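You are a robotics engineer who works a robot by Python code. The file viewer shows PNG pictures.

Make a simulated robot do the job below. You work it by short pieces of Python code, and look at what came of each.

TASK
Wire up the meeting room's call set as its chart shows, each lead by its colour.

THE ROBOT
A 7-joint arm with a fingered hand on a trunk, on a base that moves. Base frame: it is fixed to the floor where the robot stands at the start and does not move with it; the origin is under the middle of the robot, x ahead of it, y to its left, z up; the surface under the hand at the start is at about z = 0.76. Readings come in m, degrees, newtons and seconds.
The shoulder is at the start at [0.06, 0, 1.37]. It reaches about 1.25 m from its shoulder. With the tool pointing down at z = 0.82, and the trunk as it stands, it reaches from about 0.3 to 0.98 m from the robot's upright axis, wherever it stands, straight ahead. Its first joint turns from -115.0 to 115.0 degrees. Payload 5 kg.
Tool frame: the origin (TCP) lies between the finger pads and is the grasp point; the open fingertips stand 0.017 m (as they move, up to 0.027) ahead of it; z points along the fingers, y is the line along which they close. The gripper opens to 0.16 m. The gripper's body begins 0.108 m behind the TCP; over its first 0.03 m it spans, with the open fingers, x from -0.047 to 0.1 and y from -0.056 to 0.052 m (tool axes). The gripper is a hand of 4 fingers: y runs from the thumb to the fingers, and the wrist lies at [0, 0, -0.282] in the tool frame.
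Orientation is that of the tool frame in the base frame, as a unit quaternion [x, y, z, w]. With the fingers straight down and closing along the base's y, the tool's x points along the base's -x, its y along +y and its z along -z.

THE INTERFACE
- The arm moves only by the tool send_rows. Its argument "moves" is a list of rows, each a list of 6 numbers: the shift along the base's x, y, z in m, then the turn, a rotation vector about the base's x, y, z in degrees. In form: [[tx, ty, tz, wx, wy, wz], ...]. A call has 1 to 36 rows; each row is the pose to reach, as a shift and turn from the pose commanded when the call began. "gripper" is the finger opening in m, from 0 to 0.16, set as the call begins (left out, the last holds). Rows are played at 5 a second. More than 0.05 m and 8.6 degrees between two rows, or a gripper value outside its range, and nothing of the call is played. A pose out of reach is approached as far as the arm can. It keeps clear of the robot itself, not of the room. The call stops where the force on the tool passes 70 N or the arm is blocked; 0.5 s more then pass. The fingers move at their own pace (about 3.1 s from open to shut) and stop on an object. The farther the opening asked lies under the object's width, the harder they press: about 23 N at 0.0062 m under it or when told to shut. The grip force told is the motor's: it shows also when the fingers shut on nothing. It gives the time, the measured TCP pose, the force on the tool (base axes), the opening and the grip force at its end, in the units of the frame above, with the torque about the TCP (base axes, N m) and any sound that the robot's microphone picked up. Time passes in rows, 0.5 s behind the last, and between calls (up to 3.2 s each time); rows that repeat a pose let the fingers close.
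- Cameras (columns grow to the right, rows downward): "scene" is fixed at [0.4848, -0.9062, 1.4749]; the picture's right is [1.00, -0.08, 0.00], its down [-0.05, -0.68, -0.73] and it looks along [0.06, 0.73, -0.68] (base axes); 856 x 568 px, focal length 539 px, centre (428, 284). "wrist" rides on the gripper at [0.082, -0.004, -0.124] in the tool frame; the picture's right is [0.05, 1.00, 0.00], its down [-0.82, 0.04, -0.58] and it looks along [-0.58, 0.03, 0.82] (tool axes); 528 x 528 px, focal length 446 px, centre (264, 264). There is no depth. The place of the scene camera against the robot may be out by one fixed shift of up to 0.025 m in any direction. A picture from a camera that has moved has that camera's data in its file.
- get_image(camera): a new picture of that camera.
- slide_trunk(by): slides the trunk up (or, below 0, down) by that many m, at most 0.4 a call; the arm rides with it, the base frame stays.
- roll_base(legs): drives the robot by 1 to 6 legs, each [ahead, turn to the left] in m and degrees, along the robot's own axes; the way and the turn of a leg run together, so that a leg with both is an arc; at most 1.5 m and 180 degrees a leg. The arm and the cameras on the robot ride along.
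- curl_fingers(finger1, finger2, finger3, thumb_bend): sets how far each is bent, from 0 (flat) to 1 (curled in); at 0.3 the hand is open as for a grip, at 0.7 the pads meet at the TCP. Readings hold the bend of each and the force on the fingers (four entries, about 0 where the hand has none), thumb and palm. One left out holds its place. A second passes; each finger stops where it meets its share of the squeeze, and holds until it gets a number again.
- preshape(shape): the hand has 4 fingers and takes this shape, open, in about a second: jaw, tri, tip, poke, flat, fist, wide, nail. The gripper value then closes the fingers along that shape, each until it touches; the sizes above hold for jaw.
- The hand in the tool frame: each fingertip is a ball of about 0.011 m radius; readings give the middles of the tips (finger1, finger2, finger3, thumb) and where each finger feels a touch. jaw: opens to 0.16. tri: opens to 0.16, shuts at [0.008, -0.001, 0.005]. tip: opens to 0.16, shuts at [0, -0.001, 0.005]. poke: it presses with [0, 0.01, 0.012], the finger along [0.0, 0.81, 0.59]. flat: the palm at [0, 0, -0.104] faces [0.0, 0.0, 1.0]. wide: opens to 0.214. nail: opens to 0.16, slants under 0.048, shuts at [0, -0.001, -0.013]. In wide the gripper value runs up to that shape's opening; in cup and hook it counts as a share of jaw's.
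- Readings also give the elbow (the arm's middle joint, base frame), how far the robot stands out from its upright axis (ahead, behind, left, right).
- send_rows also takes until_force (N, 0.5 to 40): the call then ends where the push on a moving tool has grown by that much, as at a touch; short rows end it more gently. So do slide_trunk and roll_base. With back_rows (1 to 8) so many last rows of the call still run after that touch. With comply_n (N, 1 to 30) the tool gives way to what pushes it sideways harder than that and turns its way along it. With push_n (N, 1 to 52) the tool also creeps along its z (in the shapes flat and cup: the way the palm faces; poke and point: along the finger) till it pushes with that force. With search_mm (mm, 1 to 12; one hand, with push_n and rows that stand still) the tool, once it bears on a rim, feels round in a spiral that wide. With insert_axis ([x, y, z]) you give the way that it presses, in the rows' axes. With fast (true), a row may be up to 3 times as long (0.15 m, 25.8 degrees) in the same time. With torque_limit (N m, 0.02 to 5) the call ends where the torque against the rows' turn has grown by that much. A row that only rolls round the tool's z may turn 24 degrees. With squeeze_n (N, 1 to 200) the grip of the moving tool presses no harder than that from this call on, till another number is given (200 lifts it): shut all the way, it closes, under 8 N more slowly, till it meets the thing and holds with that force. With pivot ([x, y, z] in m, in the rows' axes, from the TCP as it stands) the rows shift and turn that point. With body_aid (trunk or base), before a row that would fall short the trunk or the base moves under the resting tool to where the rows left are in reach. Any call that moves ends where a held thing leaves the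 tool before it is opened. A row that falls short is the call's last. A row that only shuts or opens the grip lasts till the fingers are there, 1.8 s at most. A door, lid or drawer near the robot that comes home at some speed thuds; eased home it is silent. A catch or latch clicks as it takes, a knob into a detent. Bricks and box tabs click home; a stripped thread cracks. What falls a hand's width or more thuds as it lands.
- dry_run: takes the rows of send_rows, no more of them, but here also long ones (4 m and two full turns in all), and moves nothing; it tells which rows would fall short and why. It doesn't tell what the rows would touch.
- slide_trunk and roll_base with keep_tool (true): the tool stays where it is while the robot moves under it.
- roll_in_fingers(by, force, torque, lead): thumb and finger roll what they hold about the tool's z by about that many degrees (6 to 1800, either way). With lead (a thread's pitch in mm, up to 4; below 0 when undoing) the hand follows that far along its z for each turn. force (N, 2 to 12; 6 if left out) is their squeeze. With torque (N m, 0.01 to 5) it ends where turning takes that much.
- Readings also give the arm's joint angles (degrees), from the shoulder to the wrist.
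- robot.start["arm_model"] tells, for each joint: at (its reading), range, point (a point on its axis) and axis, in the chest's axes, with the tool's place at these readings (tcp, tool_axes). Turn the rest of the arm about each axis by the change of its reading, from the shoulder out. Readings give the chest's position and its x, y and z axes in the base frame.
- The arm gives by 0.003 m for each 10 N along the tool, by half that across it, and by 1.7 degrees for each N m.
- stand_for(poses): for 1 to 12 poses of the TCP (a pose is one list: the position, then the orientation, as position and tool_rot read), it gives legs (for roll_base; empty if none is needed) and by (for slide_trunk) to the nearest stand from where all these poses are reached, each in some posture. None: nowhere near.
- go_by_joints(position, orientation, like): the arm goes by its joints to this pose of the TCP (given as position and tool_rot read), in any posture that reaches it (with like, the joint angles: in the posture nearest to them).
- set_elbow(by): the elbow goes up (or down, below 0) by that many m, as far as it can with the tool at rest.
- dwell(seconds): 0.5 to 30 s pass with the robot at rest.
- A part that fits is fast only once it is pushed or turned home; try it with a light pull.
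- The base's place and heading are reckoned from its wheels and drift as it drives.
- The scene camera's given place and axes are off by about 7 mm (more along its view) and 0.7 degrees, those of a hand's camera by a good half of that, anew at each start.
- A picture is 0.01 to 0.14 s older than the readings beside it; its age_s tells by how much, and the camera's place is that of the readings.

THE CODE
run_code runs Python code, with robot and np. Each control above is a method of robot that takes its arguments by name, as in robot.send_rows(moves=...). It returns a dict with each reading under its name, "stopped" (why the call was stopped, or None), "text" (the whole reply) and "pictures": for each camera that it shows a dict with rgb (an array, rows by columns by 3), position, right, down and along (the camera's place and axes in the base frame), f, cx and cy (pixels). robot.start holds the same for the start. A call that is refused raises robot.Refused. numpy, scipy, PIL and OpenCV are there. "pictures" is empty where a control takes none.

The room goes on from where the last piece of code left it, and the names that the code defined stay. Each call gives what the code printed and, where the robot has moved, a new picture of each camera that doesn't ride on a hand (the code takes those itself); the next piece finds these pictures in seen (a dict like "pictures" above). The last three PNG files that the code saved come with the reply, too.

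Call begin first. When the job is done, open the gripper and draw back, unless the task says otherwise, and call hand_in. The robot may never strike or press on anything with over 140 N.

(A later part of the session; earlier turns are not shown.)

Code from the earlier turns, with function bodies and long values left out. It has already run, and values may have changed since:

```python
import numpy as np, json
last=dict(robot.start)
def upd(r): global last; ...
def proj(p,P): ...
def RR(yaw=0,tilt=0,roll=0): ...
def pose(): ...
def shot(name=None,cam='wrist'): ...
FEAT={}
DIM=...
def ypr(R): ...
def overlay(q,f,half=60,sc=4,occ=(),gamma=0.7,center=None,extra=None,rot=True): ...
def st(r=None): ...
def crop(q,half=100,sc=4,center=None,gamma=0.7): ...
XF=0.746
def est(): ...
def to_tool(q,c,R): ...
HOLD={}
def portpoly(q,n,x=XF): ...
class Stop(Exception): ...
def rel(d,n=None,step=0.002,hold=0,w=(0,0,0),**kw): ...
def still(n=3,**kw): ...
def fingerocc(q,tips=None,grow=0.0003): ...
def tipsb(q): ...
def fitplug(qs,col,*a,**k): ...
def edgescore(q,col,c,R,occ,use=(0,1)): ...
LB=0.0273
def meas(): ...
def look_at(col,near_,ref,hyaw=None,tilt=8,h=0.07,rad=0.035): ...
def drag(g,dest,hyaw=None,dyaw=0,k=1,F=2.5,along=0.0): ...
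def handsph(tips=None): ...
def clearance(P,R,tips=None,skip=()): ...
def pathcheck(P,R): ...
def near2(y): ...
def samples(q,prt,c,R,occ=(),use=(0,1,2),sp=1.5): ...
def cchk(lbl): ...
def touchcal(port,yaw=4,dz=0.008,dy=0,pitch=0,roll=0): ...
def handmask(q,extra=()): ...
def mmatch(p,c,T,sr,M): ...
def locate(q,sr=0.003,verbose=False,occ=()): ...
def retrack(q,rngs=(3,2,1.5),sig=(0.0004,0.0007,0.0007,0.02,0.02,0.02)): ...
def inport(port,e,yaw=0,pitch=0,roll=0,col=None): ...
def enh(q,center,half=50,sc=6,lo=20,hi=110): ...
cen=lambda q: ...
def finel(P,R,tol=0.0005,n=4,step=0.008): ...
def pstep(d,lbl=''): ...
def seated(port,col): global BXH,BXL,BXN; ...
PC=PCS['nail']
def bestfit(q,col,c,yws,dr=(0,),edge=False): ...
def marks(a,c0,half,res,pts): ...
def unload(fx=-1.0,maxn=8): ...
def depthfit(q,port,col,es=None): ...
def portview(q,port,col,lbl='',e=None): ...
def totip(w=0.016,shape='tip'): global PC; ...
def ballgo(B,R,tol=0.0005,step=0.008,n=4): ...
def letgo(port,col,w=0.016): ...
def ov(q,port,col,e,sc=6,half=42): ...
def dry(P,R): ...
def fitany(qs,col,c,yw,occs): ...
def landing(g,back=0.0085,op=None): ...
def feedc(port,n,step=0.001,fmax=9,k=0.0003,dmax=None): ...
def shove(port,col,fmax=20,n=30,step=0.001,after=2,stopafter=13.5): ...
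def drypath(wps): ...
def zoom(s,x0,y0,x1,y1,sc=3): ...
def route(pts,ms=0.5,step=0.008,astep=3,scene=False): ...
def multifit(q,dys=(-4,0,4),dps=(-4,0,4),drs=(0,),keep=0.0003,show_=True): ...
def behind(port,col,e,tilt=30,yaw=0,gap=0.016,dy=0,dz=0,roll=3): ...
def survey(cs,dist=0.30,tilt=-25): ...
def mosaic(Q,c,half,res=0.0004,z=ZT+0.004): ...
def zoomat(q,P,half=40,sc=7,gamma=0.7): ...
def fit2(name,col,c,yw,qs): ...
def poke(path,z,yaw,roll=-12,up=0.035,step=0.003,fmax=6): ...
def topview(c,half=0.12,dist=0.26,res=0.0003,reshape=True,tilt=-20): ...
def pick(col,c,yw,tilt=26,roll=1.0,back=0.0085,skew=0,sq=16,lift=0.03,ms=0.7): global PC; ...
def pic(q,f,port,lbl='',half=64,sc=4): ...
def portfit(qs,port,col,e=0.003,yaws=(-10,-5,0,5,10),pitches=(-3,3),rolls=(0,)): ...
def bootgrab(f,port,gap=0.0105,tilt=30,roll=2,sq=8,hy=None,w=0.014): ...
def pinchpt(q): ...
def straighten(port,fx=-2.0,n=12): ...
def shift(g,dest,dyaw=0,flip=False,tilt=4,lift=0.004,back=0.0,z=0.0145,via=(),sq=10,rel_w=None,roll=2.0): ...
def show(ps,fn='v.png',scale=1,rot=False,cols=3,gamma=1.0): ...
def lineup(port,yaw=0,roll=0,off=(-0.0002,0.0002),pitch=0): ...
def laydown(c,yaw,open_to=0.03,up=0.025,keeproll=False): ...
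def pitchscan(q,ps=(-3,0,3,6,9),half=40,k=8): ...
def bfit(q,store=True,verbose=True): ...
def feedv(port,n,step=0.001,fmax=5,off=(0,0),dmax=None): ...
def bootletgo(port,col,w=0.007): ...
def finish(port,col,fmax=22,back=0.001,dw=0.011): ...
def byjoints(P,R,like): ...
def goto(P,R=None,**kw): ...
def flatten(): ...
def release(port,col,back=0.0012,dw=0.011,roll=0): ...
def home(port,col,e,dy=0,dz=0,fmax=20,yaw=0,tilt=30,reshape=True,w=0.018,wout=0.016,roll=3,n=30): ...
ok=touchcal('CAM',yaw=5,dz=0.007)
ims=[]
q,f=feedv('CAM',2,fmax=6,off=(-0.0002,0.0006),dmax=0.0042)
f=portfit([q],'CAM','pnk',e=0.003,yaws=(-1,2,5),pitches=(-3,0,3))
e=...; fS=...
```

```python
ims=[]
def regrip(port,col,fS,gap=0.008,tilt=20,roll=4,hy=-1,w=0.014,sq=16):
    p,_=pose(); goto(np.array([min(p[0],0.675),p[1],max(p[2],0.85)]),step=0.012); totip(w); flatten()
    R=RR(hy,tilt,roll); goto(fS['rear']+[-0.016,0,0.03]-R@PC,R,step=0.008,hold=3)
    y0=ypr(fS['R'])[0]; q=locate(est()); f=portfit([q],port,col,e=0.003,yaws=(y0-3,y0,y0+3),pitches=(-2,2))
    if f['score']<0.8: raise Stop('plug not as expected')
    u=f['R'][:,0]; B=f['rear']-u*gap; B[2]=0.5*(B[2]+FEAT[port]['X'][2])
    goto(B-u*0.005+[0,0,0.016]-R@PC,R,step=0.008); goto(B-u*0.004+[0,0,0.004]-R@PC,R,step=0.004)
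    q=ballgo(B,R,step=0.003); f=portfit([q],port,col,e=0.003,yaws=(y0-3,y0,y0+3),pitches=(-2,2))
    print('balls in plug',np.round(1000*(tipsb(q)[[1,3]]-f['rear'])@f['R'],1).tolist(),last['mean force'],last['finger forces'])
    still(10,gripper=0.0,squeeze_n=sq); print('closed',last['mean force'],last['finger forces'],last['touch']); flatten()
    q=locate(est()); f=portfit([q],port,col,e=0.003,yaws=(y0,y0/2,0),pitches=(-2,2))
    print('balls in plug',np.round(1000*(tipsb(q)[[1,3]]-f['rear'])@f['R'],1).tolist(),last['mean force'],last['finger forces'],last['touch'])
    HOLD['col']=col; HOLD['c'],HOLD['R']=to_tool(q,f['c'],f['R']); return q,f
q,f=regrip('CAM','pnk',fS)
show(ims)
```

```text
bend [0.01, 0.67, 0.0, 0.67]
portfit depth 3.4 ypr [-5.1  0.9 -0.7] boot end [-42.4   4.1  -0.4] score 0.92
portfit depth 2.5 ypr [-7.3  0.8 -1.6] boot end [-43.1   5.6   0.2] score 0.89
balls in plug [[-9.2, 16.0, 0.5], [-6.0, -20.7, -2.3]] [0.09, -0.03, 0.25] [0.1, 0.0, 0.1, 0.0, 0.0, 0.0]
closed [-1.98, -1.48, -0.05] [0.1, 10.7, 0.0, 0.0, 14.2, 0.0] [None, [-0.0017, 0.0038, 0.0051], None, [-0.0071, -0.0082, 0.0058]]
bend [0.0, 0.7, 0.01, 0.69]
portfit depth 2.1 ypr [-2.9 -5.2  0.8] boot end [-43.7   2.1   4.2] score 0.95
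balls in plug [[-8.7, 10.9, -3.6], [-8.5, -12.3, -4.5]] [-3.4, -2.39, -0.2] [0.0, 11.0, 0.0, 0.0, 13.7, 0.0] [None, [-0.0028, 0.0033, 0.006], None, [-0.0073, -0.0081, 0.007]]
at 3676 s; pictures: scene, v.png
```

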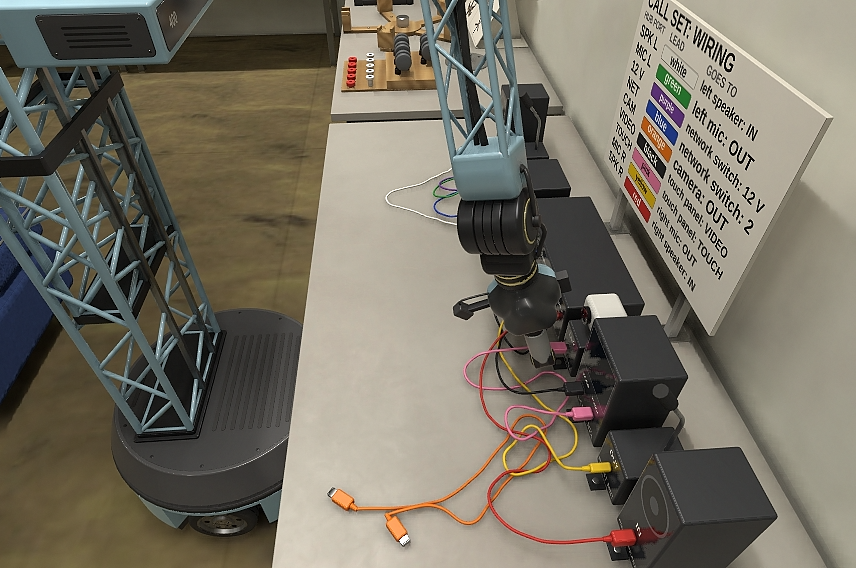

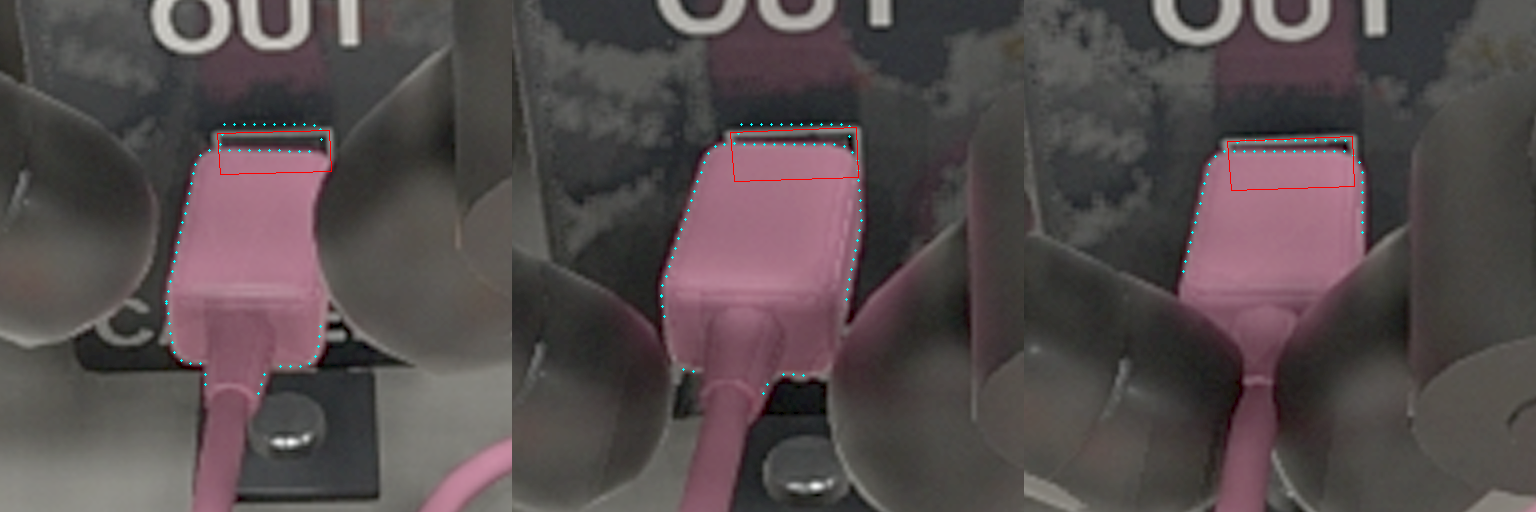

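```python
ims=[]
for i in range(7):
    F=last['mean force']
    if abs(F[1])<0.5 and i>0: break
    r=rel([0,np.clip(F[1]*0.0005,-0.001,0.001),0],n=1,hold=3); q=locate(est()); print(r['mean force'],r['finger forces'],r['touch'][1],r['touch'][3],np.round(1000*(pinchpt(q)-FEAT['CAM']['X']),1))
X=FEAT['CAM']['X']
def portfit2(q,port,col,e=0.003,yaws=(-3,0,3),ps=0.02):
    """as portfit, with the plug taken as level"""
    X=FEAT[port]['X']; Lt=DIM[col][2][0]; occ=fingerocc(q); out=[]
    def prior(c,R,W,H):
        t=c+R[:,0]*(LB/2+Lt-0.0015); return [(t[1]-X[1])/0.0004,(t[2]-X[2])/0.0003,R[2,0]/ps*5,R[2,1]/0.004]
    for y in yaws:
        f0=inport(port,e,y,0,0,col); f=fitplug([q],col,f0['c'],f0['R'],[occ],sig=[0.002,0.002,0.002,0.08,0.08,0.08],use=(0,1),rngs=(6,4,2,1.5),prior=prior)
        f['score']=edgescore(q,col,f['c'],f['R'],occ); out.append(f)
    f=max(out,key=lambda f:f['score']); f['tip']=f['c']+f['R'][:,0]*(LB/2+Lt); f['rear']=f['c']-f['R'][:,0]*LB/2
    re=np.array([f['c']+f['R']@[-LB/2+0.0004,s*0.005,DIM[col][1]/2-0.0004] for s in (-1,1)])
    print('fit2 depth %.1f'%((f['tip'][0]-XF)*1000),ypr(f['R']).round(1),'score %.2f'%f['score'],'balls',np.round(1000*(tipsb(q)[[1,3]]-f['rear'])@f['R'],1).tolist())
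    ims.append(overlay(q,f,48,6,occ,center=proj(q,f['c']-f['R'][:,0]*0.005),gamma=0.55,extra=[(portpoly(q,port),(255,0,0)),(proj(q,re),(255,255,0))])); return f
f=portfit2(q,'CAM','pnk'); print(last['fingertips']); show(ims)
```

```text
[-4.42, -1.92, 0.04] [0.1, 12.2, 0.1, 0.1, 12.8, 0.0] [-0.0028, 0.0035, 0.0051] [-0.006, -0.0068, 0.0061] [-41.9   0.9  -0.7]
[-2.98, -1.13, 0.35] [0.1, 12.3, 0.0, 0.1, 12.1, 0.0] [-0.0031, 0.0036, 0.0048] [-0.0045, -0.0064, 0.0052] [-42.4   0.4   0.5]
[-2.82, -1.01, 0.25] [0.1, 12.4, 0.1, 0.0, 12.0, 0.0] [-0.0031, 0.0045, 0.0044] [-0.0047, -0.0063, 0.0046] [-42.4   0.4   0.5]
[-2.56, -0.56, 0.16] [0.0, 12.8, 0.0, 0.0, 11.8, 0.0] [-0.0037, 0.0033, 0.0055] [-0.0047, -0.0061, 0.0047] [-42.3   0.4   0.4]
[-2.68, -0.67, -0.01] [0.0, 12.9, 0.0, 0.0, 11.7, 0.1] [-0.0026, 0.004, 0.0057] [-0.0049, -0.0066, 0.0043] [-42.3   0.4   0.4]
[-2.77, 0.09, -0.11] [0.0, 13.3, 0.1, 0.0, 11.4, 0.0] [-0.0027, 0.0038, 0.0046] [-0.0039, -0.0055, 0.0052] [-42.1   0.2   0.8]
fit2 depth 4.4 [-1.  -0.  -0.1] score 0.91 balls [[-9.9, 9.9, 0.5], [-11.1, -12.2, 0.7]]
[[0.0299, 0.1258, -0.0176], [-0.0001, 0.0102, 0.0049], [-0.0304, 0.1259, -0.0158], [0.0003, -0.0119, 0.0028]]
at 3681 s; pictures: scene, v.png
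```

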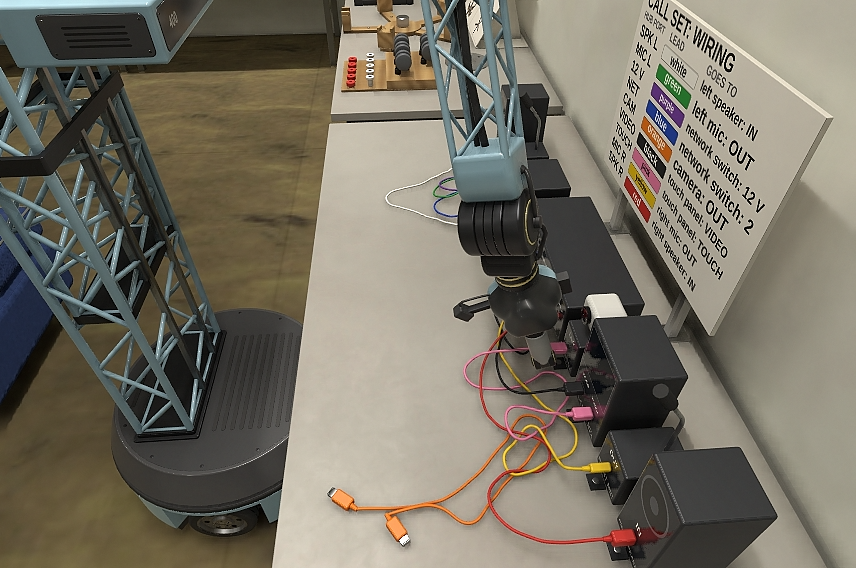

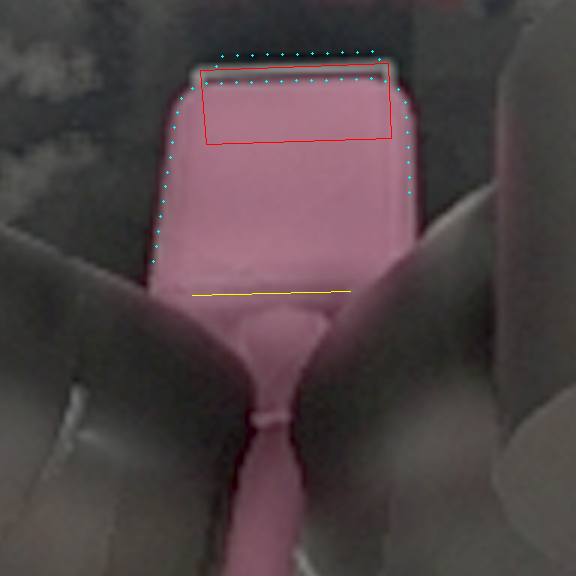

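```python
ims=[]
HOLD['col']='pnk'; HOLD['c'],HOLD['R']=to_tool(q,f['c'],f['R'])
for i in range(3):
    r=rel([-0.0012,0,0],n=1,hold=3); q,f=meas(); print('depth %.1f'%((f['tip'][0]-XF)*1000),r['mean force'],r['finger forces'],r['touch'][1],r['touch'][3],'score %.2f'%f['score'])
ims.append(overlay(q,f,48,6,fingerocc(q),center=proj(q,f['c']-f['R'][:,0]*0.005),gamma=0.55,extra=[(portpoly(q,'CAM'),(255,0,0))]))
show(ims)
```

```text
depth 4.2 [-0.91, -0.24, -0.09] [0.0, 12.5, 0.0, 0.0, 11.5, 0.0] [-0.0029, 0.0043, 0.0052] [-0.0045, -0.0045, 0.0047] score 0.83
depth 3.1 [2.12, -0.22, -0.22] [0.0, 11.5, 0.0, 0.0, 10.7, 0.0] [-0.0025, 0.0036, 0.0051] [-0.0028, -0.0035, 0.0033] score 0.78
depth 1.9 [0.25, 0.14, -0.07] [0.0, 12.5, 0.1, 0.0, 11.5, 0.0] [-0.0027, 0.0038, 0.005] [-0.0026, -0.005, 0.004] score 0.79
at 3684 s; pictures: scene, v.png
```

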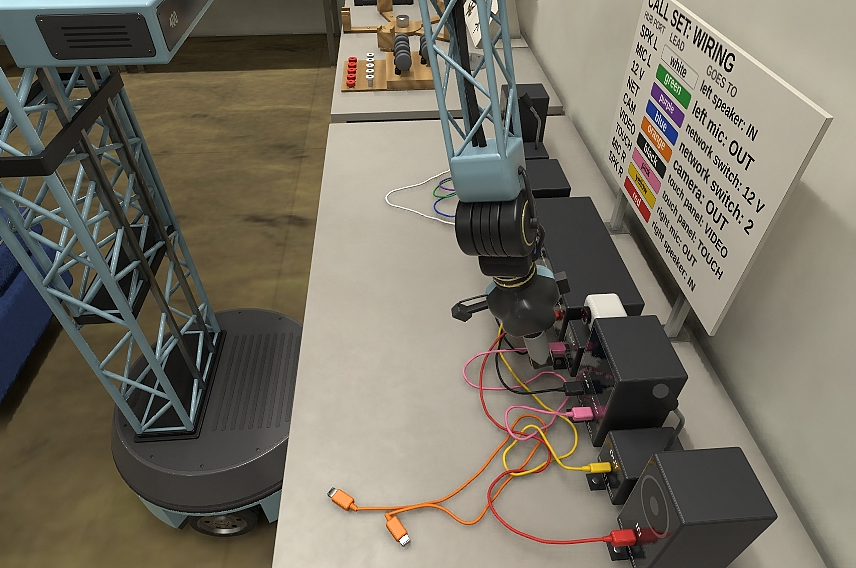

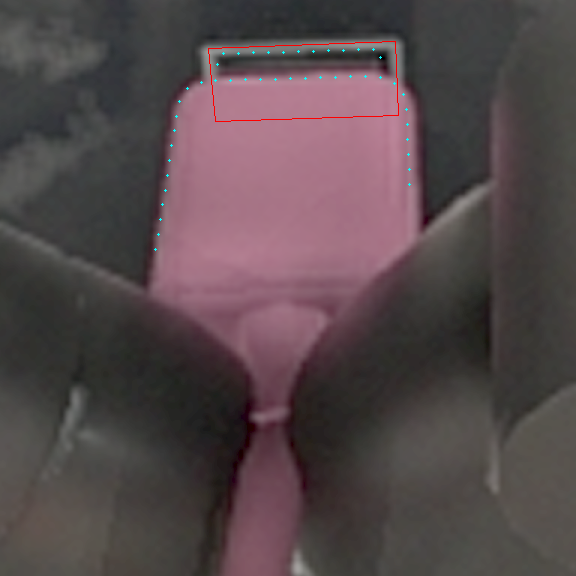

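```python
ims=[]
for i in range(7):
    r=rel([0.001,0,-0.0004 if i>1 else 0],n=1,hold=3); q,f=meas(); print('depth %.1f'%((f['tip'][0]-XF)*1000),r['mean force'],r['finger forces'],r['touch'][1],r['touch'][3],'score %.2f'%f['score'],np.round(1000*(pinchpt(q)-FEAT['CAM']['X']),1))
    if r['mean force'][0]<-5: break
f=portfit([q],'CAM','pnk',e=0.003,yaws=(-3,0),pitches=(-4,0))
print('balls in plug',np.round(1000*(tipsb(q)[[1,3]]-f['rear'])@f['R'],1).tolist())
f2=portfit2(q,'CAM','pnk')
show(ims)
```

```text
depth 2.4 [-2.37, 0.53, 0.24] [0.0, 13.4, 0.0, 0.0, 12.1, 0.0] [-0.0033, 0.0041, 0.0048] [-0.0042, -0.0054, 0.0037] score 0.91 [-44.1   0.4   1.3]
depth 2.7 [-3.23, -0.05, 0.05] [0.1, 13.4, 0.1, 0.0, 12.5, 0.0] [-0.0028, 0.004, 0.0055] [-0.0042, -0.005, 0.0034] score 0.91 [-43.8   0.6   1.3]
depth 3.0 [-4.74, -0.2, 0.04] [0.1, 13.5, 0.0, 0.0, 12.7, 0.0] [-0.0025, 0.0042, 0.0049] [-0.0036, -0.0052, 0.0047] score 0.82 [-43.5   0.5   0.7]
depth 2.6 [-5.34, -0.06, 0.12] [0.0, 13.8, 0.1, 0.1, 13.6, 0.1] [-0.0031, 0.0041, 0.0051] [-0.0038, -0.0047, 0.0036] score 0.77 [-43.8   0.7   0.7]
portfit depth 2.8 ypr [-1.3 -1.6 -1.8] boot end [-43.2   1.    1.4] score 0.94
balls in plug [[-10.1, 10.0, -0.5], [-11.2, -12.1, -1.0]]
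fit2 depth 3.4 [-1.7 -0.  -0.1] score 0.92 balls [[-10.8, 9.7, 0.4], [-11.7, -12.5, 0.7]]
at 3688 s; pictures: scene, v.png
```

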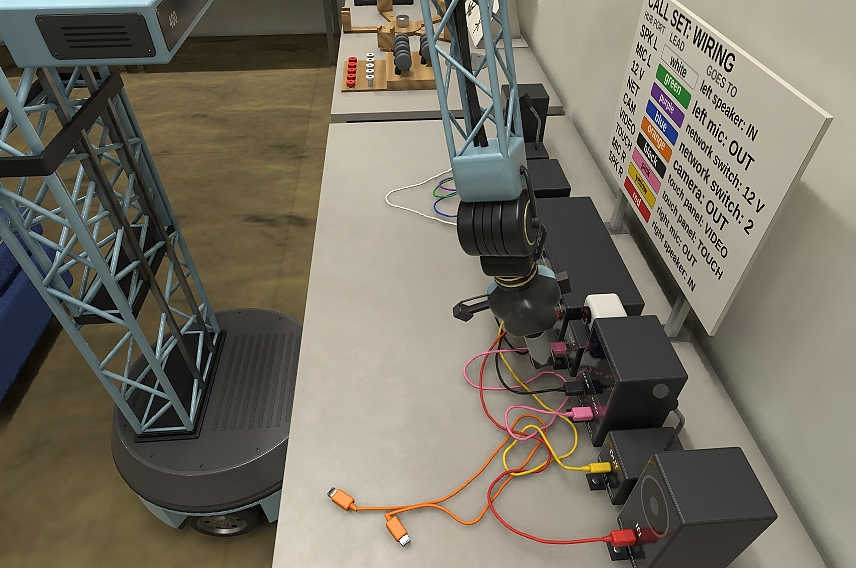

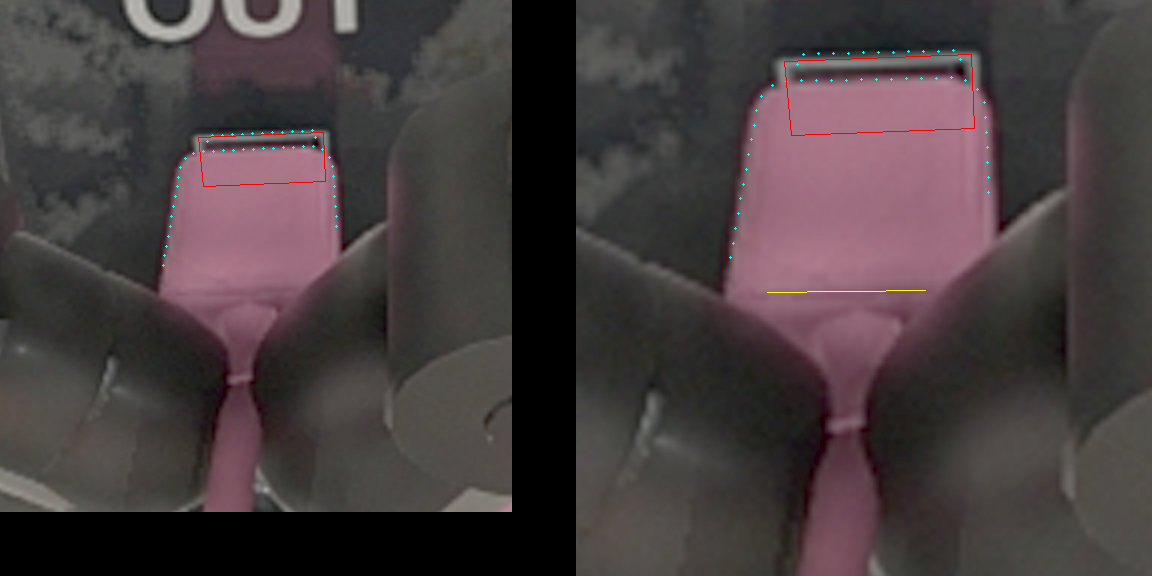

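```python
import inspect
ims=[];sc=[]
ims=[];sc=[]
ims=[];sc=[]
st()
q=locate(est(),verbose=True)
f=portfit([q],'CAM','pnk',e=0.003,yaws=(-4,0,4),pitches=(-2,2))
print('balls',np.round(1000*(tipsb(q)[[1,3]]-f['rear'])@f['R'],1).tolist())
ims.append(q['rgb'])
show(ims,'a.png')
show([shot(cam='scene')],'b.png',scale=2)
print(DIM, LB, PC)
```

```text
t 3688.0 pos [0.7008, -0.3638, 0.8046] F [-5.34, -0.06, 0.12] w 0.1281 gf 13.9 ff [0.0, 13.8, 0.1, 0.1, 13.6, 0.1] tips [-0.0001, 0.0102, 0.0049] [0.0003, -0.0119, 0.0028] b [0.0, 0.7, 0.01, 0.7] | touch: [-, [-0.0031, 0.0041, 0.0051], -, [-0.0038, -0.0047, 0.0036]]
locate [('l_CAM', 0.93)] d [-0.   0.1 -0.1] [-0.  0.  0.] res 0.02
portfit depth 2.7 ypr [-1.3 -1.9 -1.6] boot end [-43.2   1.    1.6] score 0.94
balls [[-10.1, 10.1, -0.8], [-11.1, -12.1, -1.2]]
{'blk': [0.0193, 0.011, (0.009, 0.014, 0.0045)], 'org': [0.0163, 0.0111, (0.009, 0.012, 0.0045)], 'red': [0.0143, 0.0143, (0.03, 0.00635)], 'yel': [0.0113, 0.011, (0.014, 0.0035)], 'pur': [0.0115, 0.011, (0.009, 0.0055)], 'blu': [0.0143, 0.0128, (0.013, 0.0117, 0.008)], 'pnk': [0.0163, 0.0111, (0.009, 0.012, 0.0045)], 'wht': [0.0143, 0.0143, (0.03, 0.00635)], 'grn': [0.0113, 0.011, (0.014, 0.0035)], 'wh2': [0.0143, 0.0143, (0.03, 0.00635)]} 0.0273 [ 0.     -0.0003  0.005 ]
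at 3688 s; pictures: a.png, b.png
```

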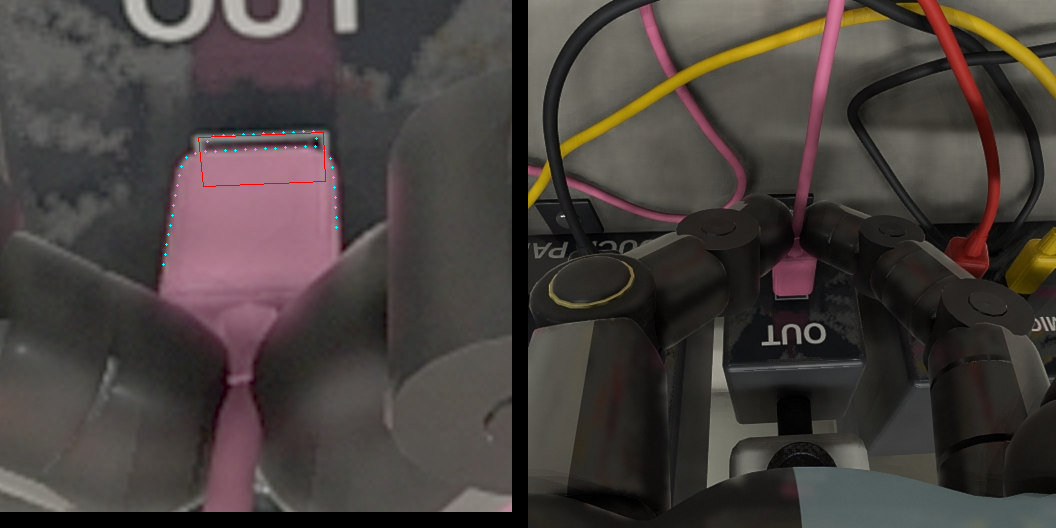

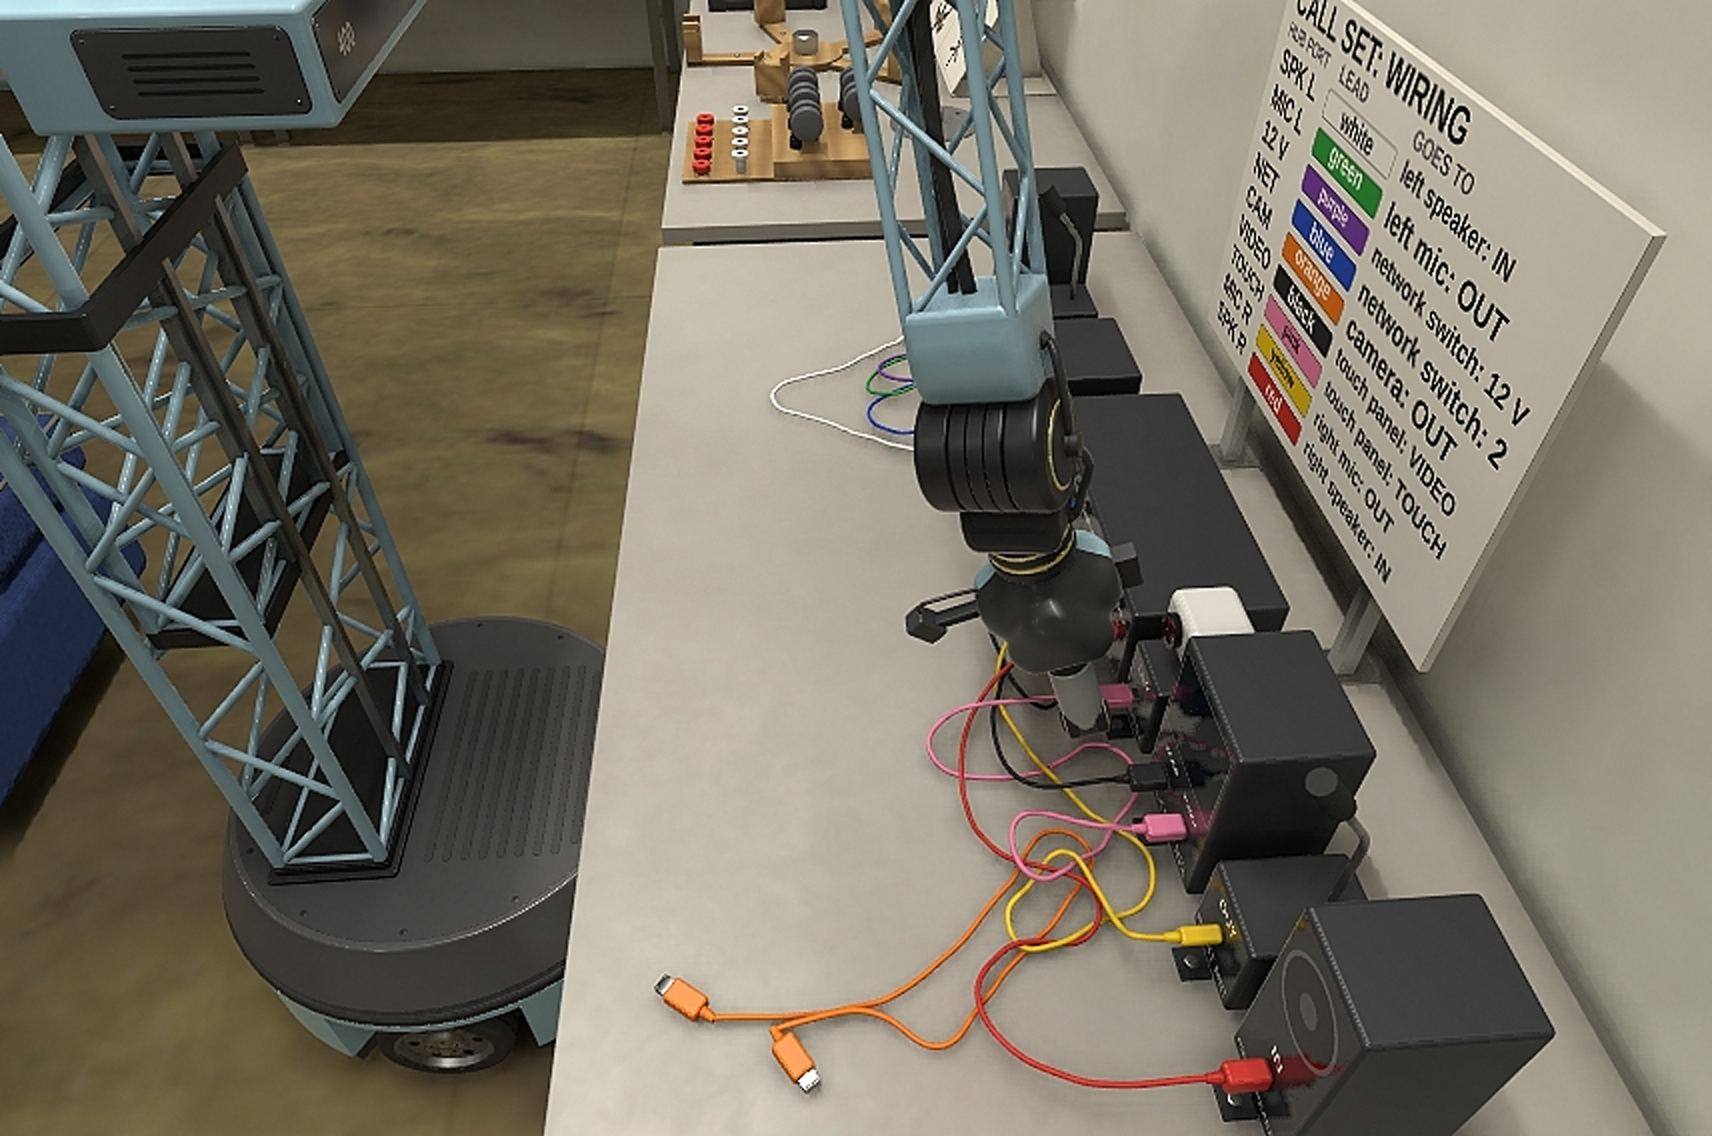

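```python
ims=[];sc=[]
unload(fx=-1.2)
still(6,gripper=0.009,squeeze_n=200); st()
q=locate(est(),verbose=True)
f=portfit([q],'CAM','pnk',e=0.003,yaws=(-4,0,4),pitches=(-2,2))
print('balls',np.round(1000*(tipsb(q)[[1,3]]-f['rear'])@f['R'],1).tolist())
f2=portfit2(q,'CAM','pnk',e=0.003)
ims.append(crop(q,64,4,center=proj(q,f['rear']),gamma=0.55))
show(ims,'a.png')
```

```text
unloaded [0.53, -0.57, -0.4] [0.0, 11.6, 0.0, 0.0, 12.3, 0.0]
t 3691.4 pos [0.7003, -0.3626, 0.8037] F [0.09, -0.15, 0.09] w 0.0089 gf 0.1 ff [0.0, 0.0, 0.0, 0.0, 0.1, 0.1] tips [0.0, 0.0146, 0.0061] [-0.0005, -0.0182, 0.0036] b [0.02, 0.68, 0.02, 0.68] | 
locate [('l_CAM', 0.93)] d [-0.  -0.2 -0.1] [ 0.  0. -0.] res 0.03
portfit depth -0.2 ypr [-1.  -3.4  0.5] boot end [-46.1   1.1   2.7] score 0.94
balls [[-7.1, 15.2, -3.6], [-7.6, -17.7, -3.1]]
fit2 depth 0.7 [-1.9 -0.  -0. ] score 0.90 balls [[-8.4, 14.6, -1.1], [-8.3, -18.3, -0.9]]
at 3691 s; pictures: scene, a.png
```

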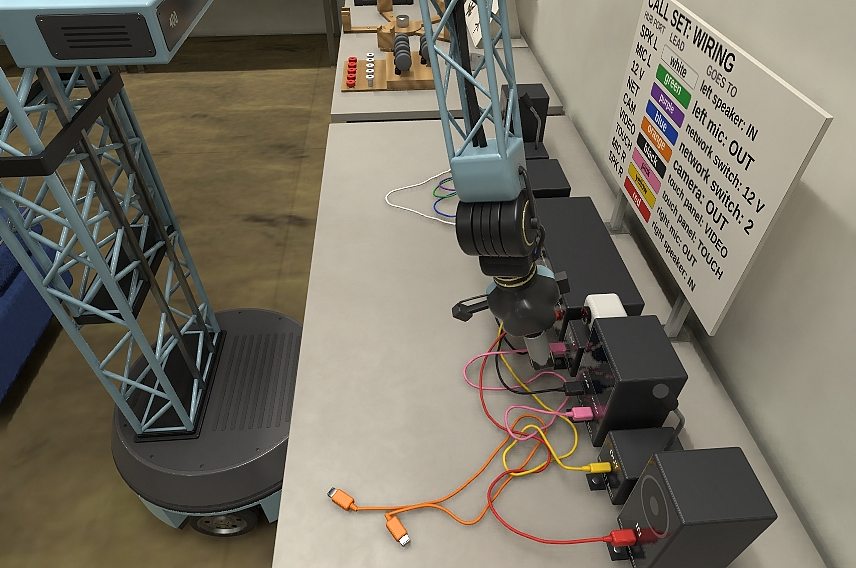

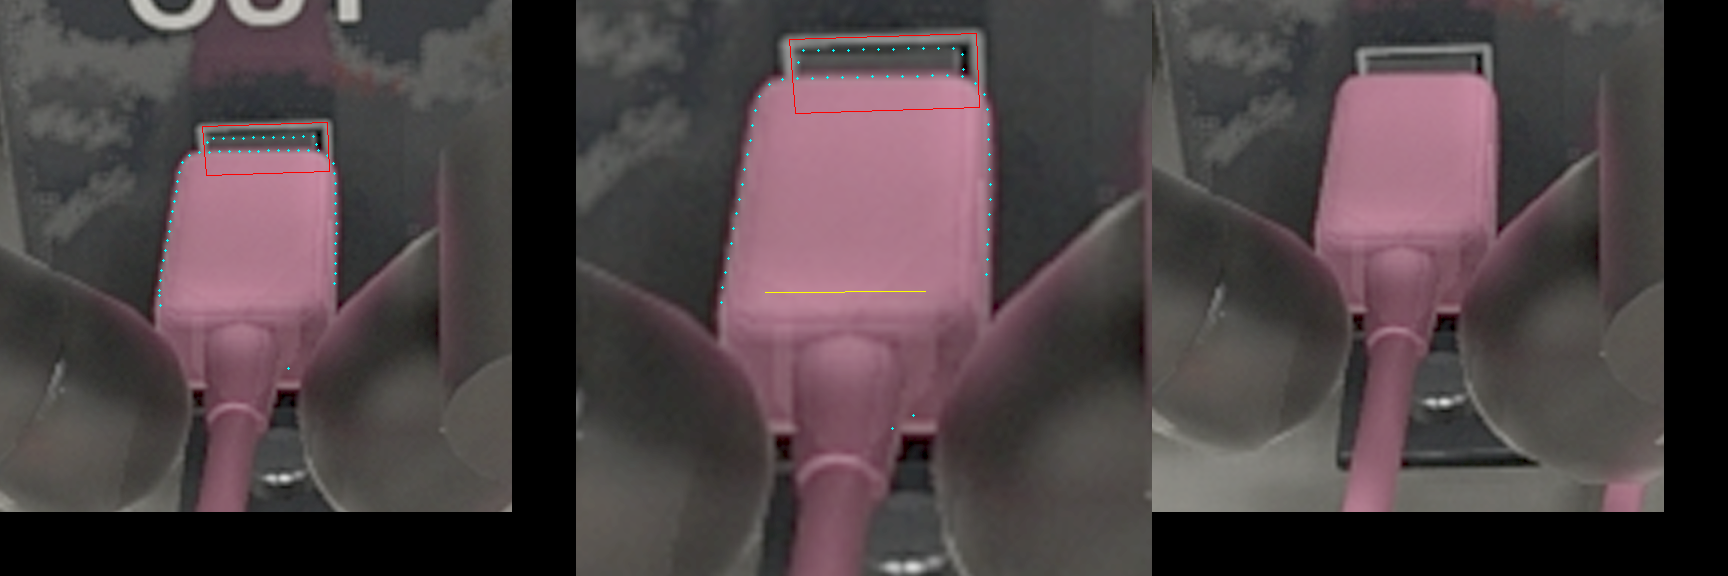

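```python
ims=[];sc=[]
rel([0,0.0003,0.0008],n=1,hold=2)
for i in range(7):
    r=rel([0.0007,0,0],n=1,hold=3)
    q=locate(est()); print(i,np.round((pinchpt(q)-FEAT['CAM']['X'])*1000,1),r['mean force'],r['finger forces'],r['touch'])
    if r['mean force'][0]<-3.0: break
f=portfit([q],'CAM','pnk',e=0.002,yaws=(-3,0,3),pitches=(-2,2))
print('balls',np.round(1000*(tipsb(q)[[1,3]]-f['rear'])@f['R'],1).tolist())
f2=portfit2(q,'CAM','pnk',e=0.003)
a=crop(q,48,6,center=proj(q,f['rear']),gamma=0.55); ims.append(a)
show(ims,'a.png')
```

```text
0 [-43.1   0.2  -0.1] [-0.81, 0.21, 0.03] [0.0, 0.7, 0.1, 0.0, 0.2, 0.1] [None, [-0.0063, 0.0088, 0.0085], None, None]
1 [-43.2   0.7  -0.5] [-1.2, 0.07, -0.04] [0.1, 1.0, 0.0, 0.1, 0.1, 0.1] [None, [-0.0058, 0.009, 0.0093], None, None]
2 [-42.1   0.5  -0.7] [-2.09, 0.43, -0.17] [0.0, 1.7, 0.0, 0.1, 0.8, 0.0] [None, [-0.006, 0.0097, 0.0084], None, [-0.0062, -0.008, 0.0085]]
3 [-41.9   0.7  -1. ] [-2.68, 0.31, 0.1] [0.0, 2.2, 0.0, 0.0, 0.8, 0.0] [None, [-0.0056, 0.0094, 0.0079], None, [-0.0062, -0.0071, 0.0081]]
4 [-41.1   0.8  -1.2] [-4.13, 0.82, 0.22] [0.0, 3.5, 0.1, 0.1, 0.9, 0.1] [None, [-0.0049, 0.0092, 0.009], None, [-0.0052, -0.0066, 0.0073]]
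portfit depth -2.3 ypr [ 0.2 -1.9  2.5] boot end [-48.2   0.    1.4] score 0.92
balls [[-2.7, 16.5, -2.8], [-3.0, -16.6, -1.8]]
fit2 depth -1.6 [-0.3  0.   0. ] score 0.88 balls [[-3.6, 16.4, -0.8], [-3.5, -16.8, -1.2]]
at 3697 s; pictures: scene, a.png
```

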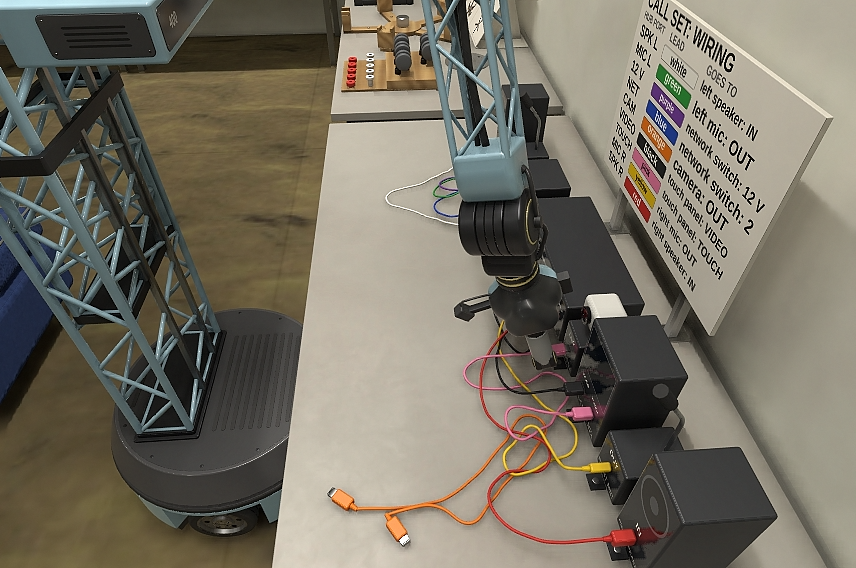

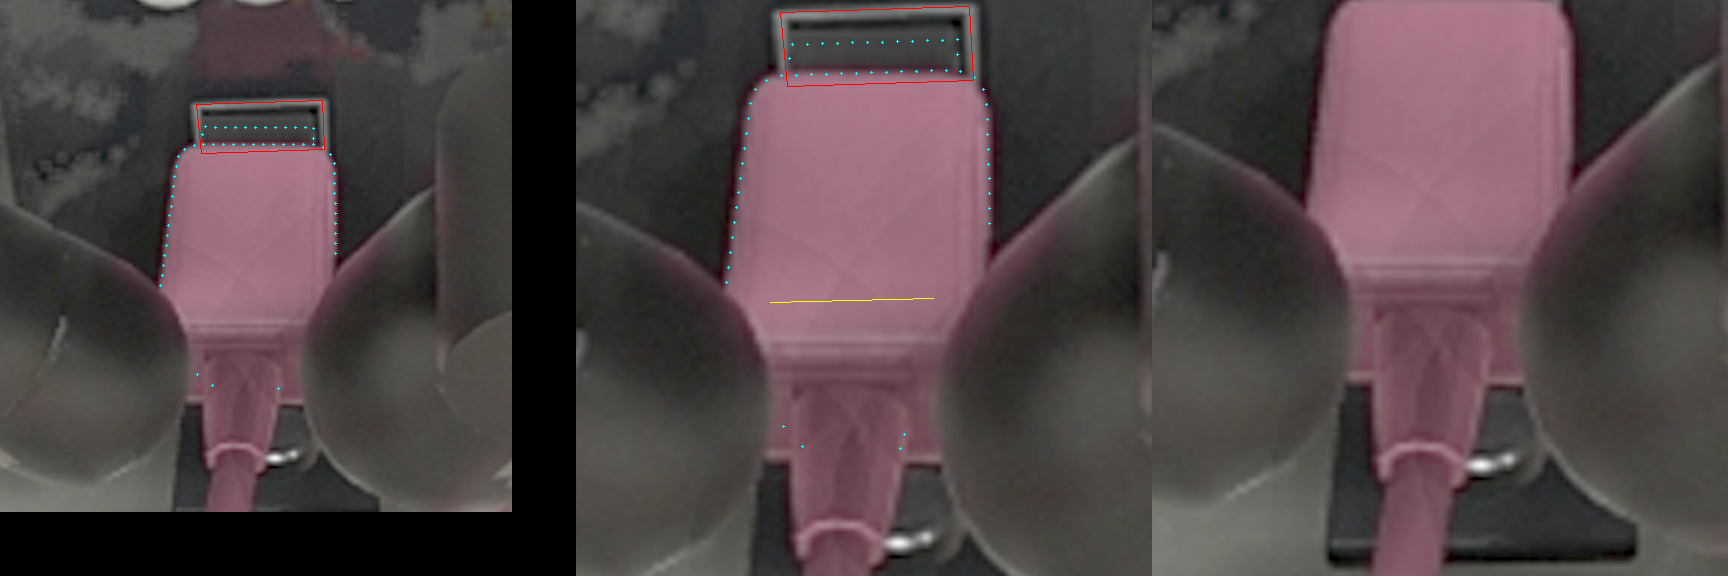

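```python
ims=[];sc=[]
q=locate(est()); X=FEAT['CAM']['X']
for ps in [(6,),(10,),(14,),(18,)]:
    f=portfit([q],'CAM','pnk',e=0.002,yaws=(-2,1),pitches=ps)
    re=np.array([f['c']+f['R']@[-LB/2+0.0004,s*0.005,DIM['pnk'][1]/2-0.0004] for s in (-1,1)])
    rb=np.array([f['c']+f['R']@[-LB/2+0.0004,s*0.007,-DIM['pnk'][1]/2+0.0004] for s in (-1,1)])
    be=np.array([f['c']+f['R']@[-LB/2-0.010,0.0027*np.cos(a),0.0027*np.sin(a)] for a in np.linspace(0,6.28,16)])
    ims[-1]=overlay(q,f,64,5,fingerocc(q),center=proj(q,f['c']),gamma=0.55,extra=[(portpoly(q,'CAM'),(255,0,0)),(proj(q,re),(255,255,0)),(proj(q,rb),(255,255,0)),(proj(q,be),(0,255,0))])
    print('balls',np.round(1000*(tipsb(q)[[1,3]]-f['rear'])@f['R'],1).tolist(),'rear',np.round((f['rear']-X)*1000,1))
show(ims,'a.png',cols=2)
s=shot(cam='scene'); show([s['rgb'][315:385,510:600]],'b.png',scale=10)
```

```text
portfit depth 0.6 ypr [-2.3  9.5 -1. ] boot end [-44.7   1.6  -7. ] score 0.89
balls [[-6.0, 15.1, 5.7], [-4.9, -18.0, 4.5]] rear [-34.9   1.2  -5.4]
portfit depth 1.0 ypr [-2.4 10.4 -1.3] boot end [-44.2   1.7  -7.7] score 0.89
balls [[-6.3, 15.0, 6.6], [-5.1, -18.1, 5.1]] rear [-34.4   1.3  -5.9]
portfit depth 1.6 ypr [-2.8 13.4 -2.1] boot end [-43.1   1.9  -9.9] score 0.91
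balls [[-6.6, 14.5, 8.9], [-5.3, -18.6, 7.0]] rear [-33.3   1.5  -7.6]
portfit depth 2.1 ypr [-3.  15.3 -2.6] boot end [-42.2   2.1 -11.3] score 0.90
balls [[-6.9, 14.2, 10.5], [-5.5, -18.9, 8.2]] rear [-32.6   1.6  -8.6]
at 3697 s; pictures: a.png, b.png
```

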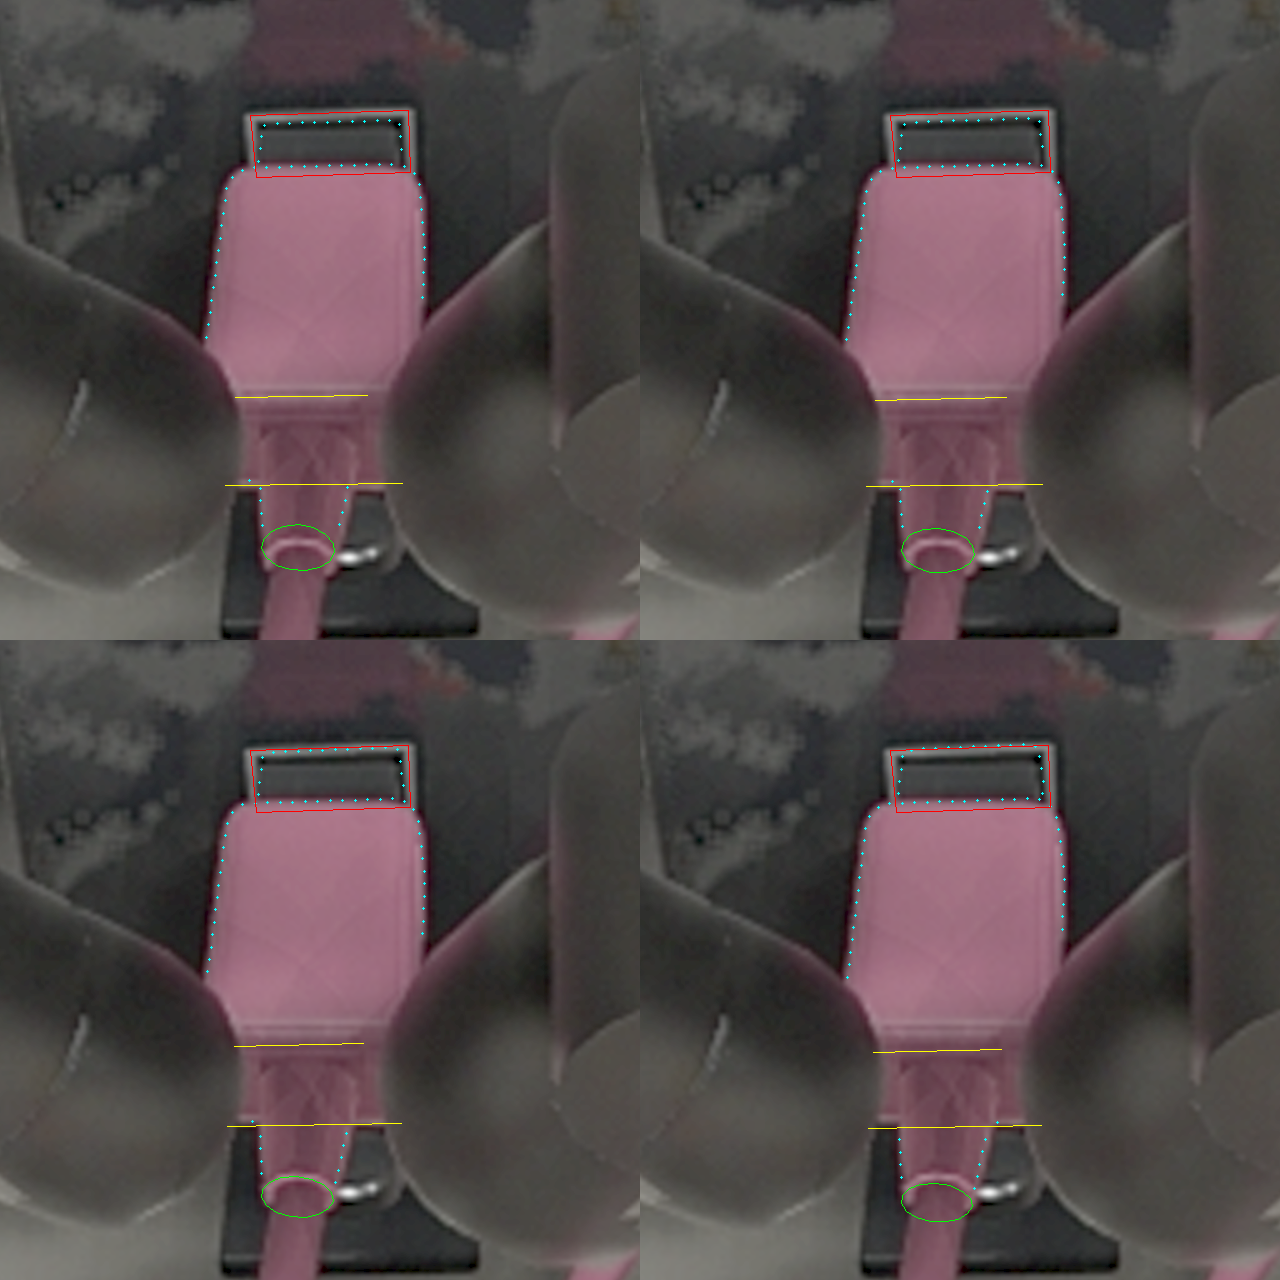

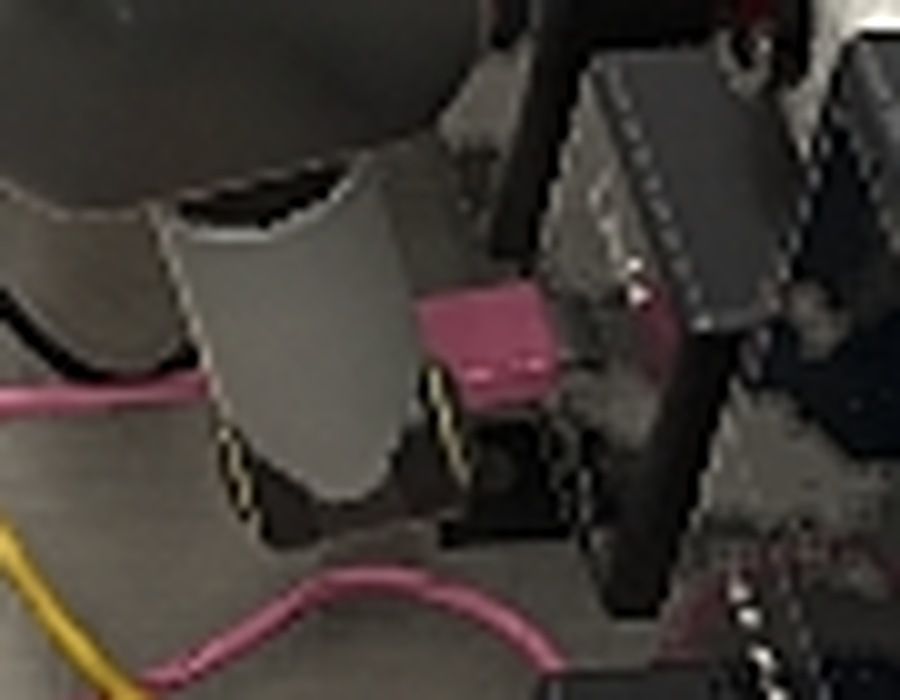

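```python
ims=[];sc=[]
p,R=pose()
try: print(clearance(p+np.array([0.015,0,-0.0032]),R))
except Exception as e: print('clr',e)
r=upd(robot.send_rows(moves=[[0.003,0,0,0,0,0],[0.010,0,-0.0015,0,0,0],[0.015,0,-0.0034,0,0,0]],gripper=0.024))
s1=shot()
r=still(7,gripper=0.0,squeeze_n=16); st()
q=locate(est())
f=portfit([q],'CAM','pnk',e=0.001,yaws=(-2,1),pitches=(4,10,16))
print('balls',np.round(1000*(tipsb(q)[[1,3]]-f['rear'])@f['R'],1).tolist())
ims.append(s1['rgb'][::-1,::-1]); ims.append(q['rgb'][::-1,::-1])
show(ims,'a.png')
```

```text
(-0.0085, 'f3', 'HUB')
t 3699.8 pos [0.7173, -0.364, 0.8022] F [-10.22, -1.87, 2.14] w 0.0116 gf 15.9 ff [0.0, 14.3, 10.8, 0.0, 15.5, 0.0] tips [-0.0002, 0.0166, 0.0064] [-0.0002, -0.0175, 0.0036] b [0.2, 0.67, 0.02, 0.67] | touch: [-, [-0.0004, 0.0084, 0.0057], [-0.0382, 0.1248, -0.0108], [0.0002, -0.0078, 0.0047]]
portfit depth 0.0 ypr [-0.2 10.4  0.7] boot end [-45.2   0.4  -7.5] score 0.95
balls [[9.4, 17.4, 2.1], [9.0, -16.9, 2.3]]
at 3700 s; pictures: scene, a.png
```

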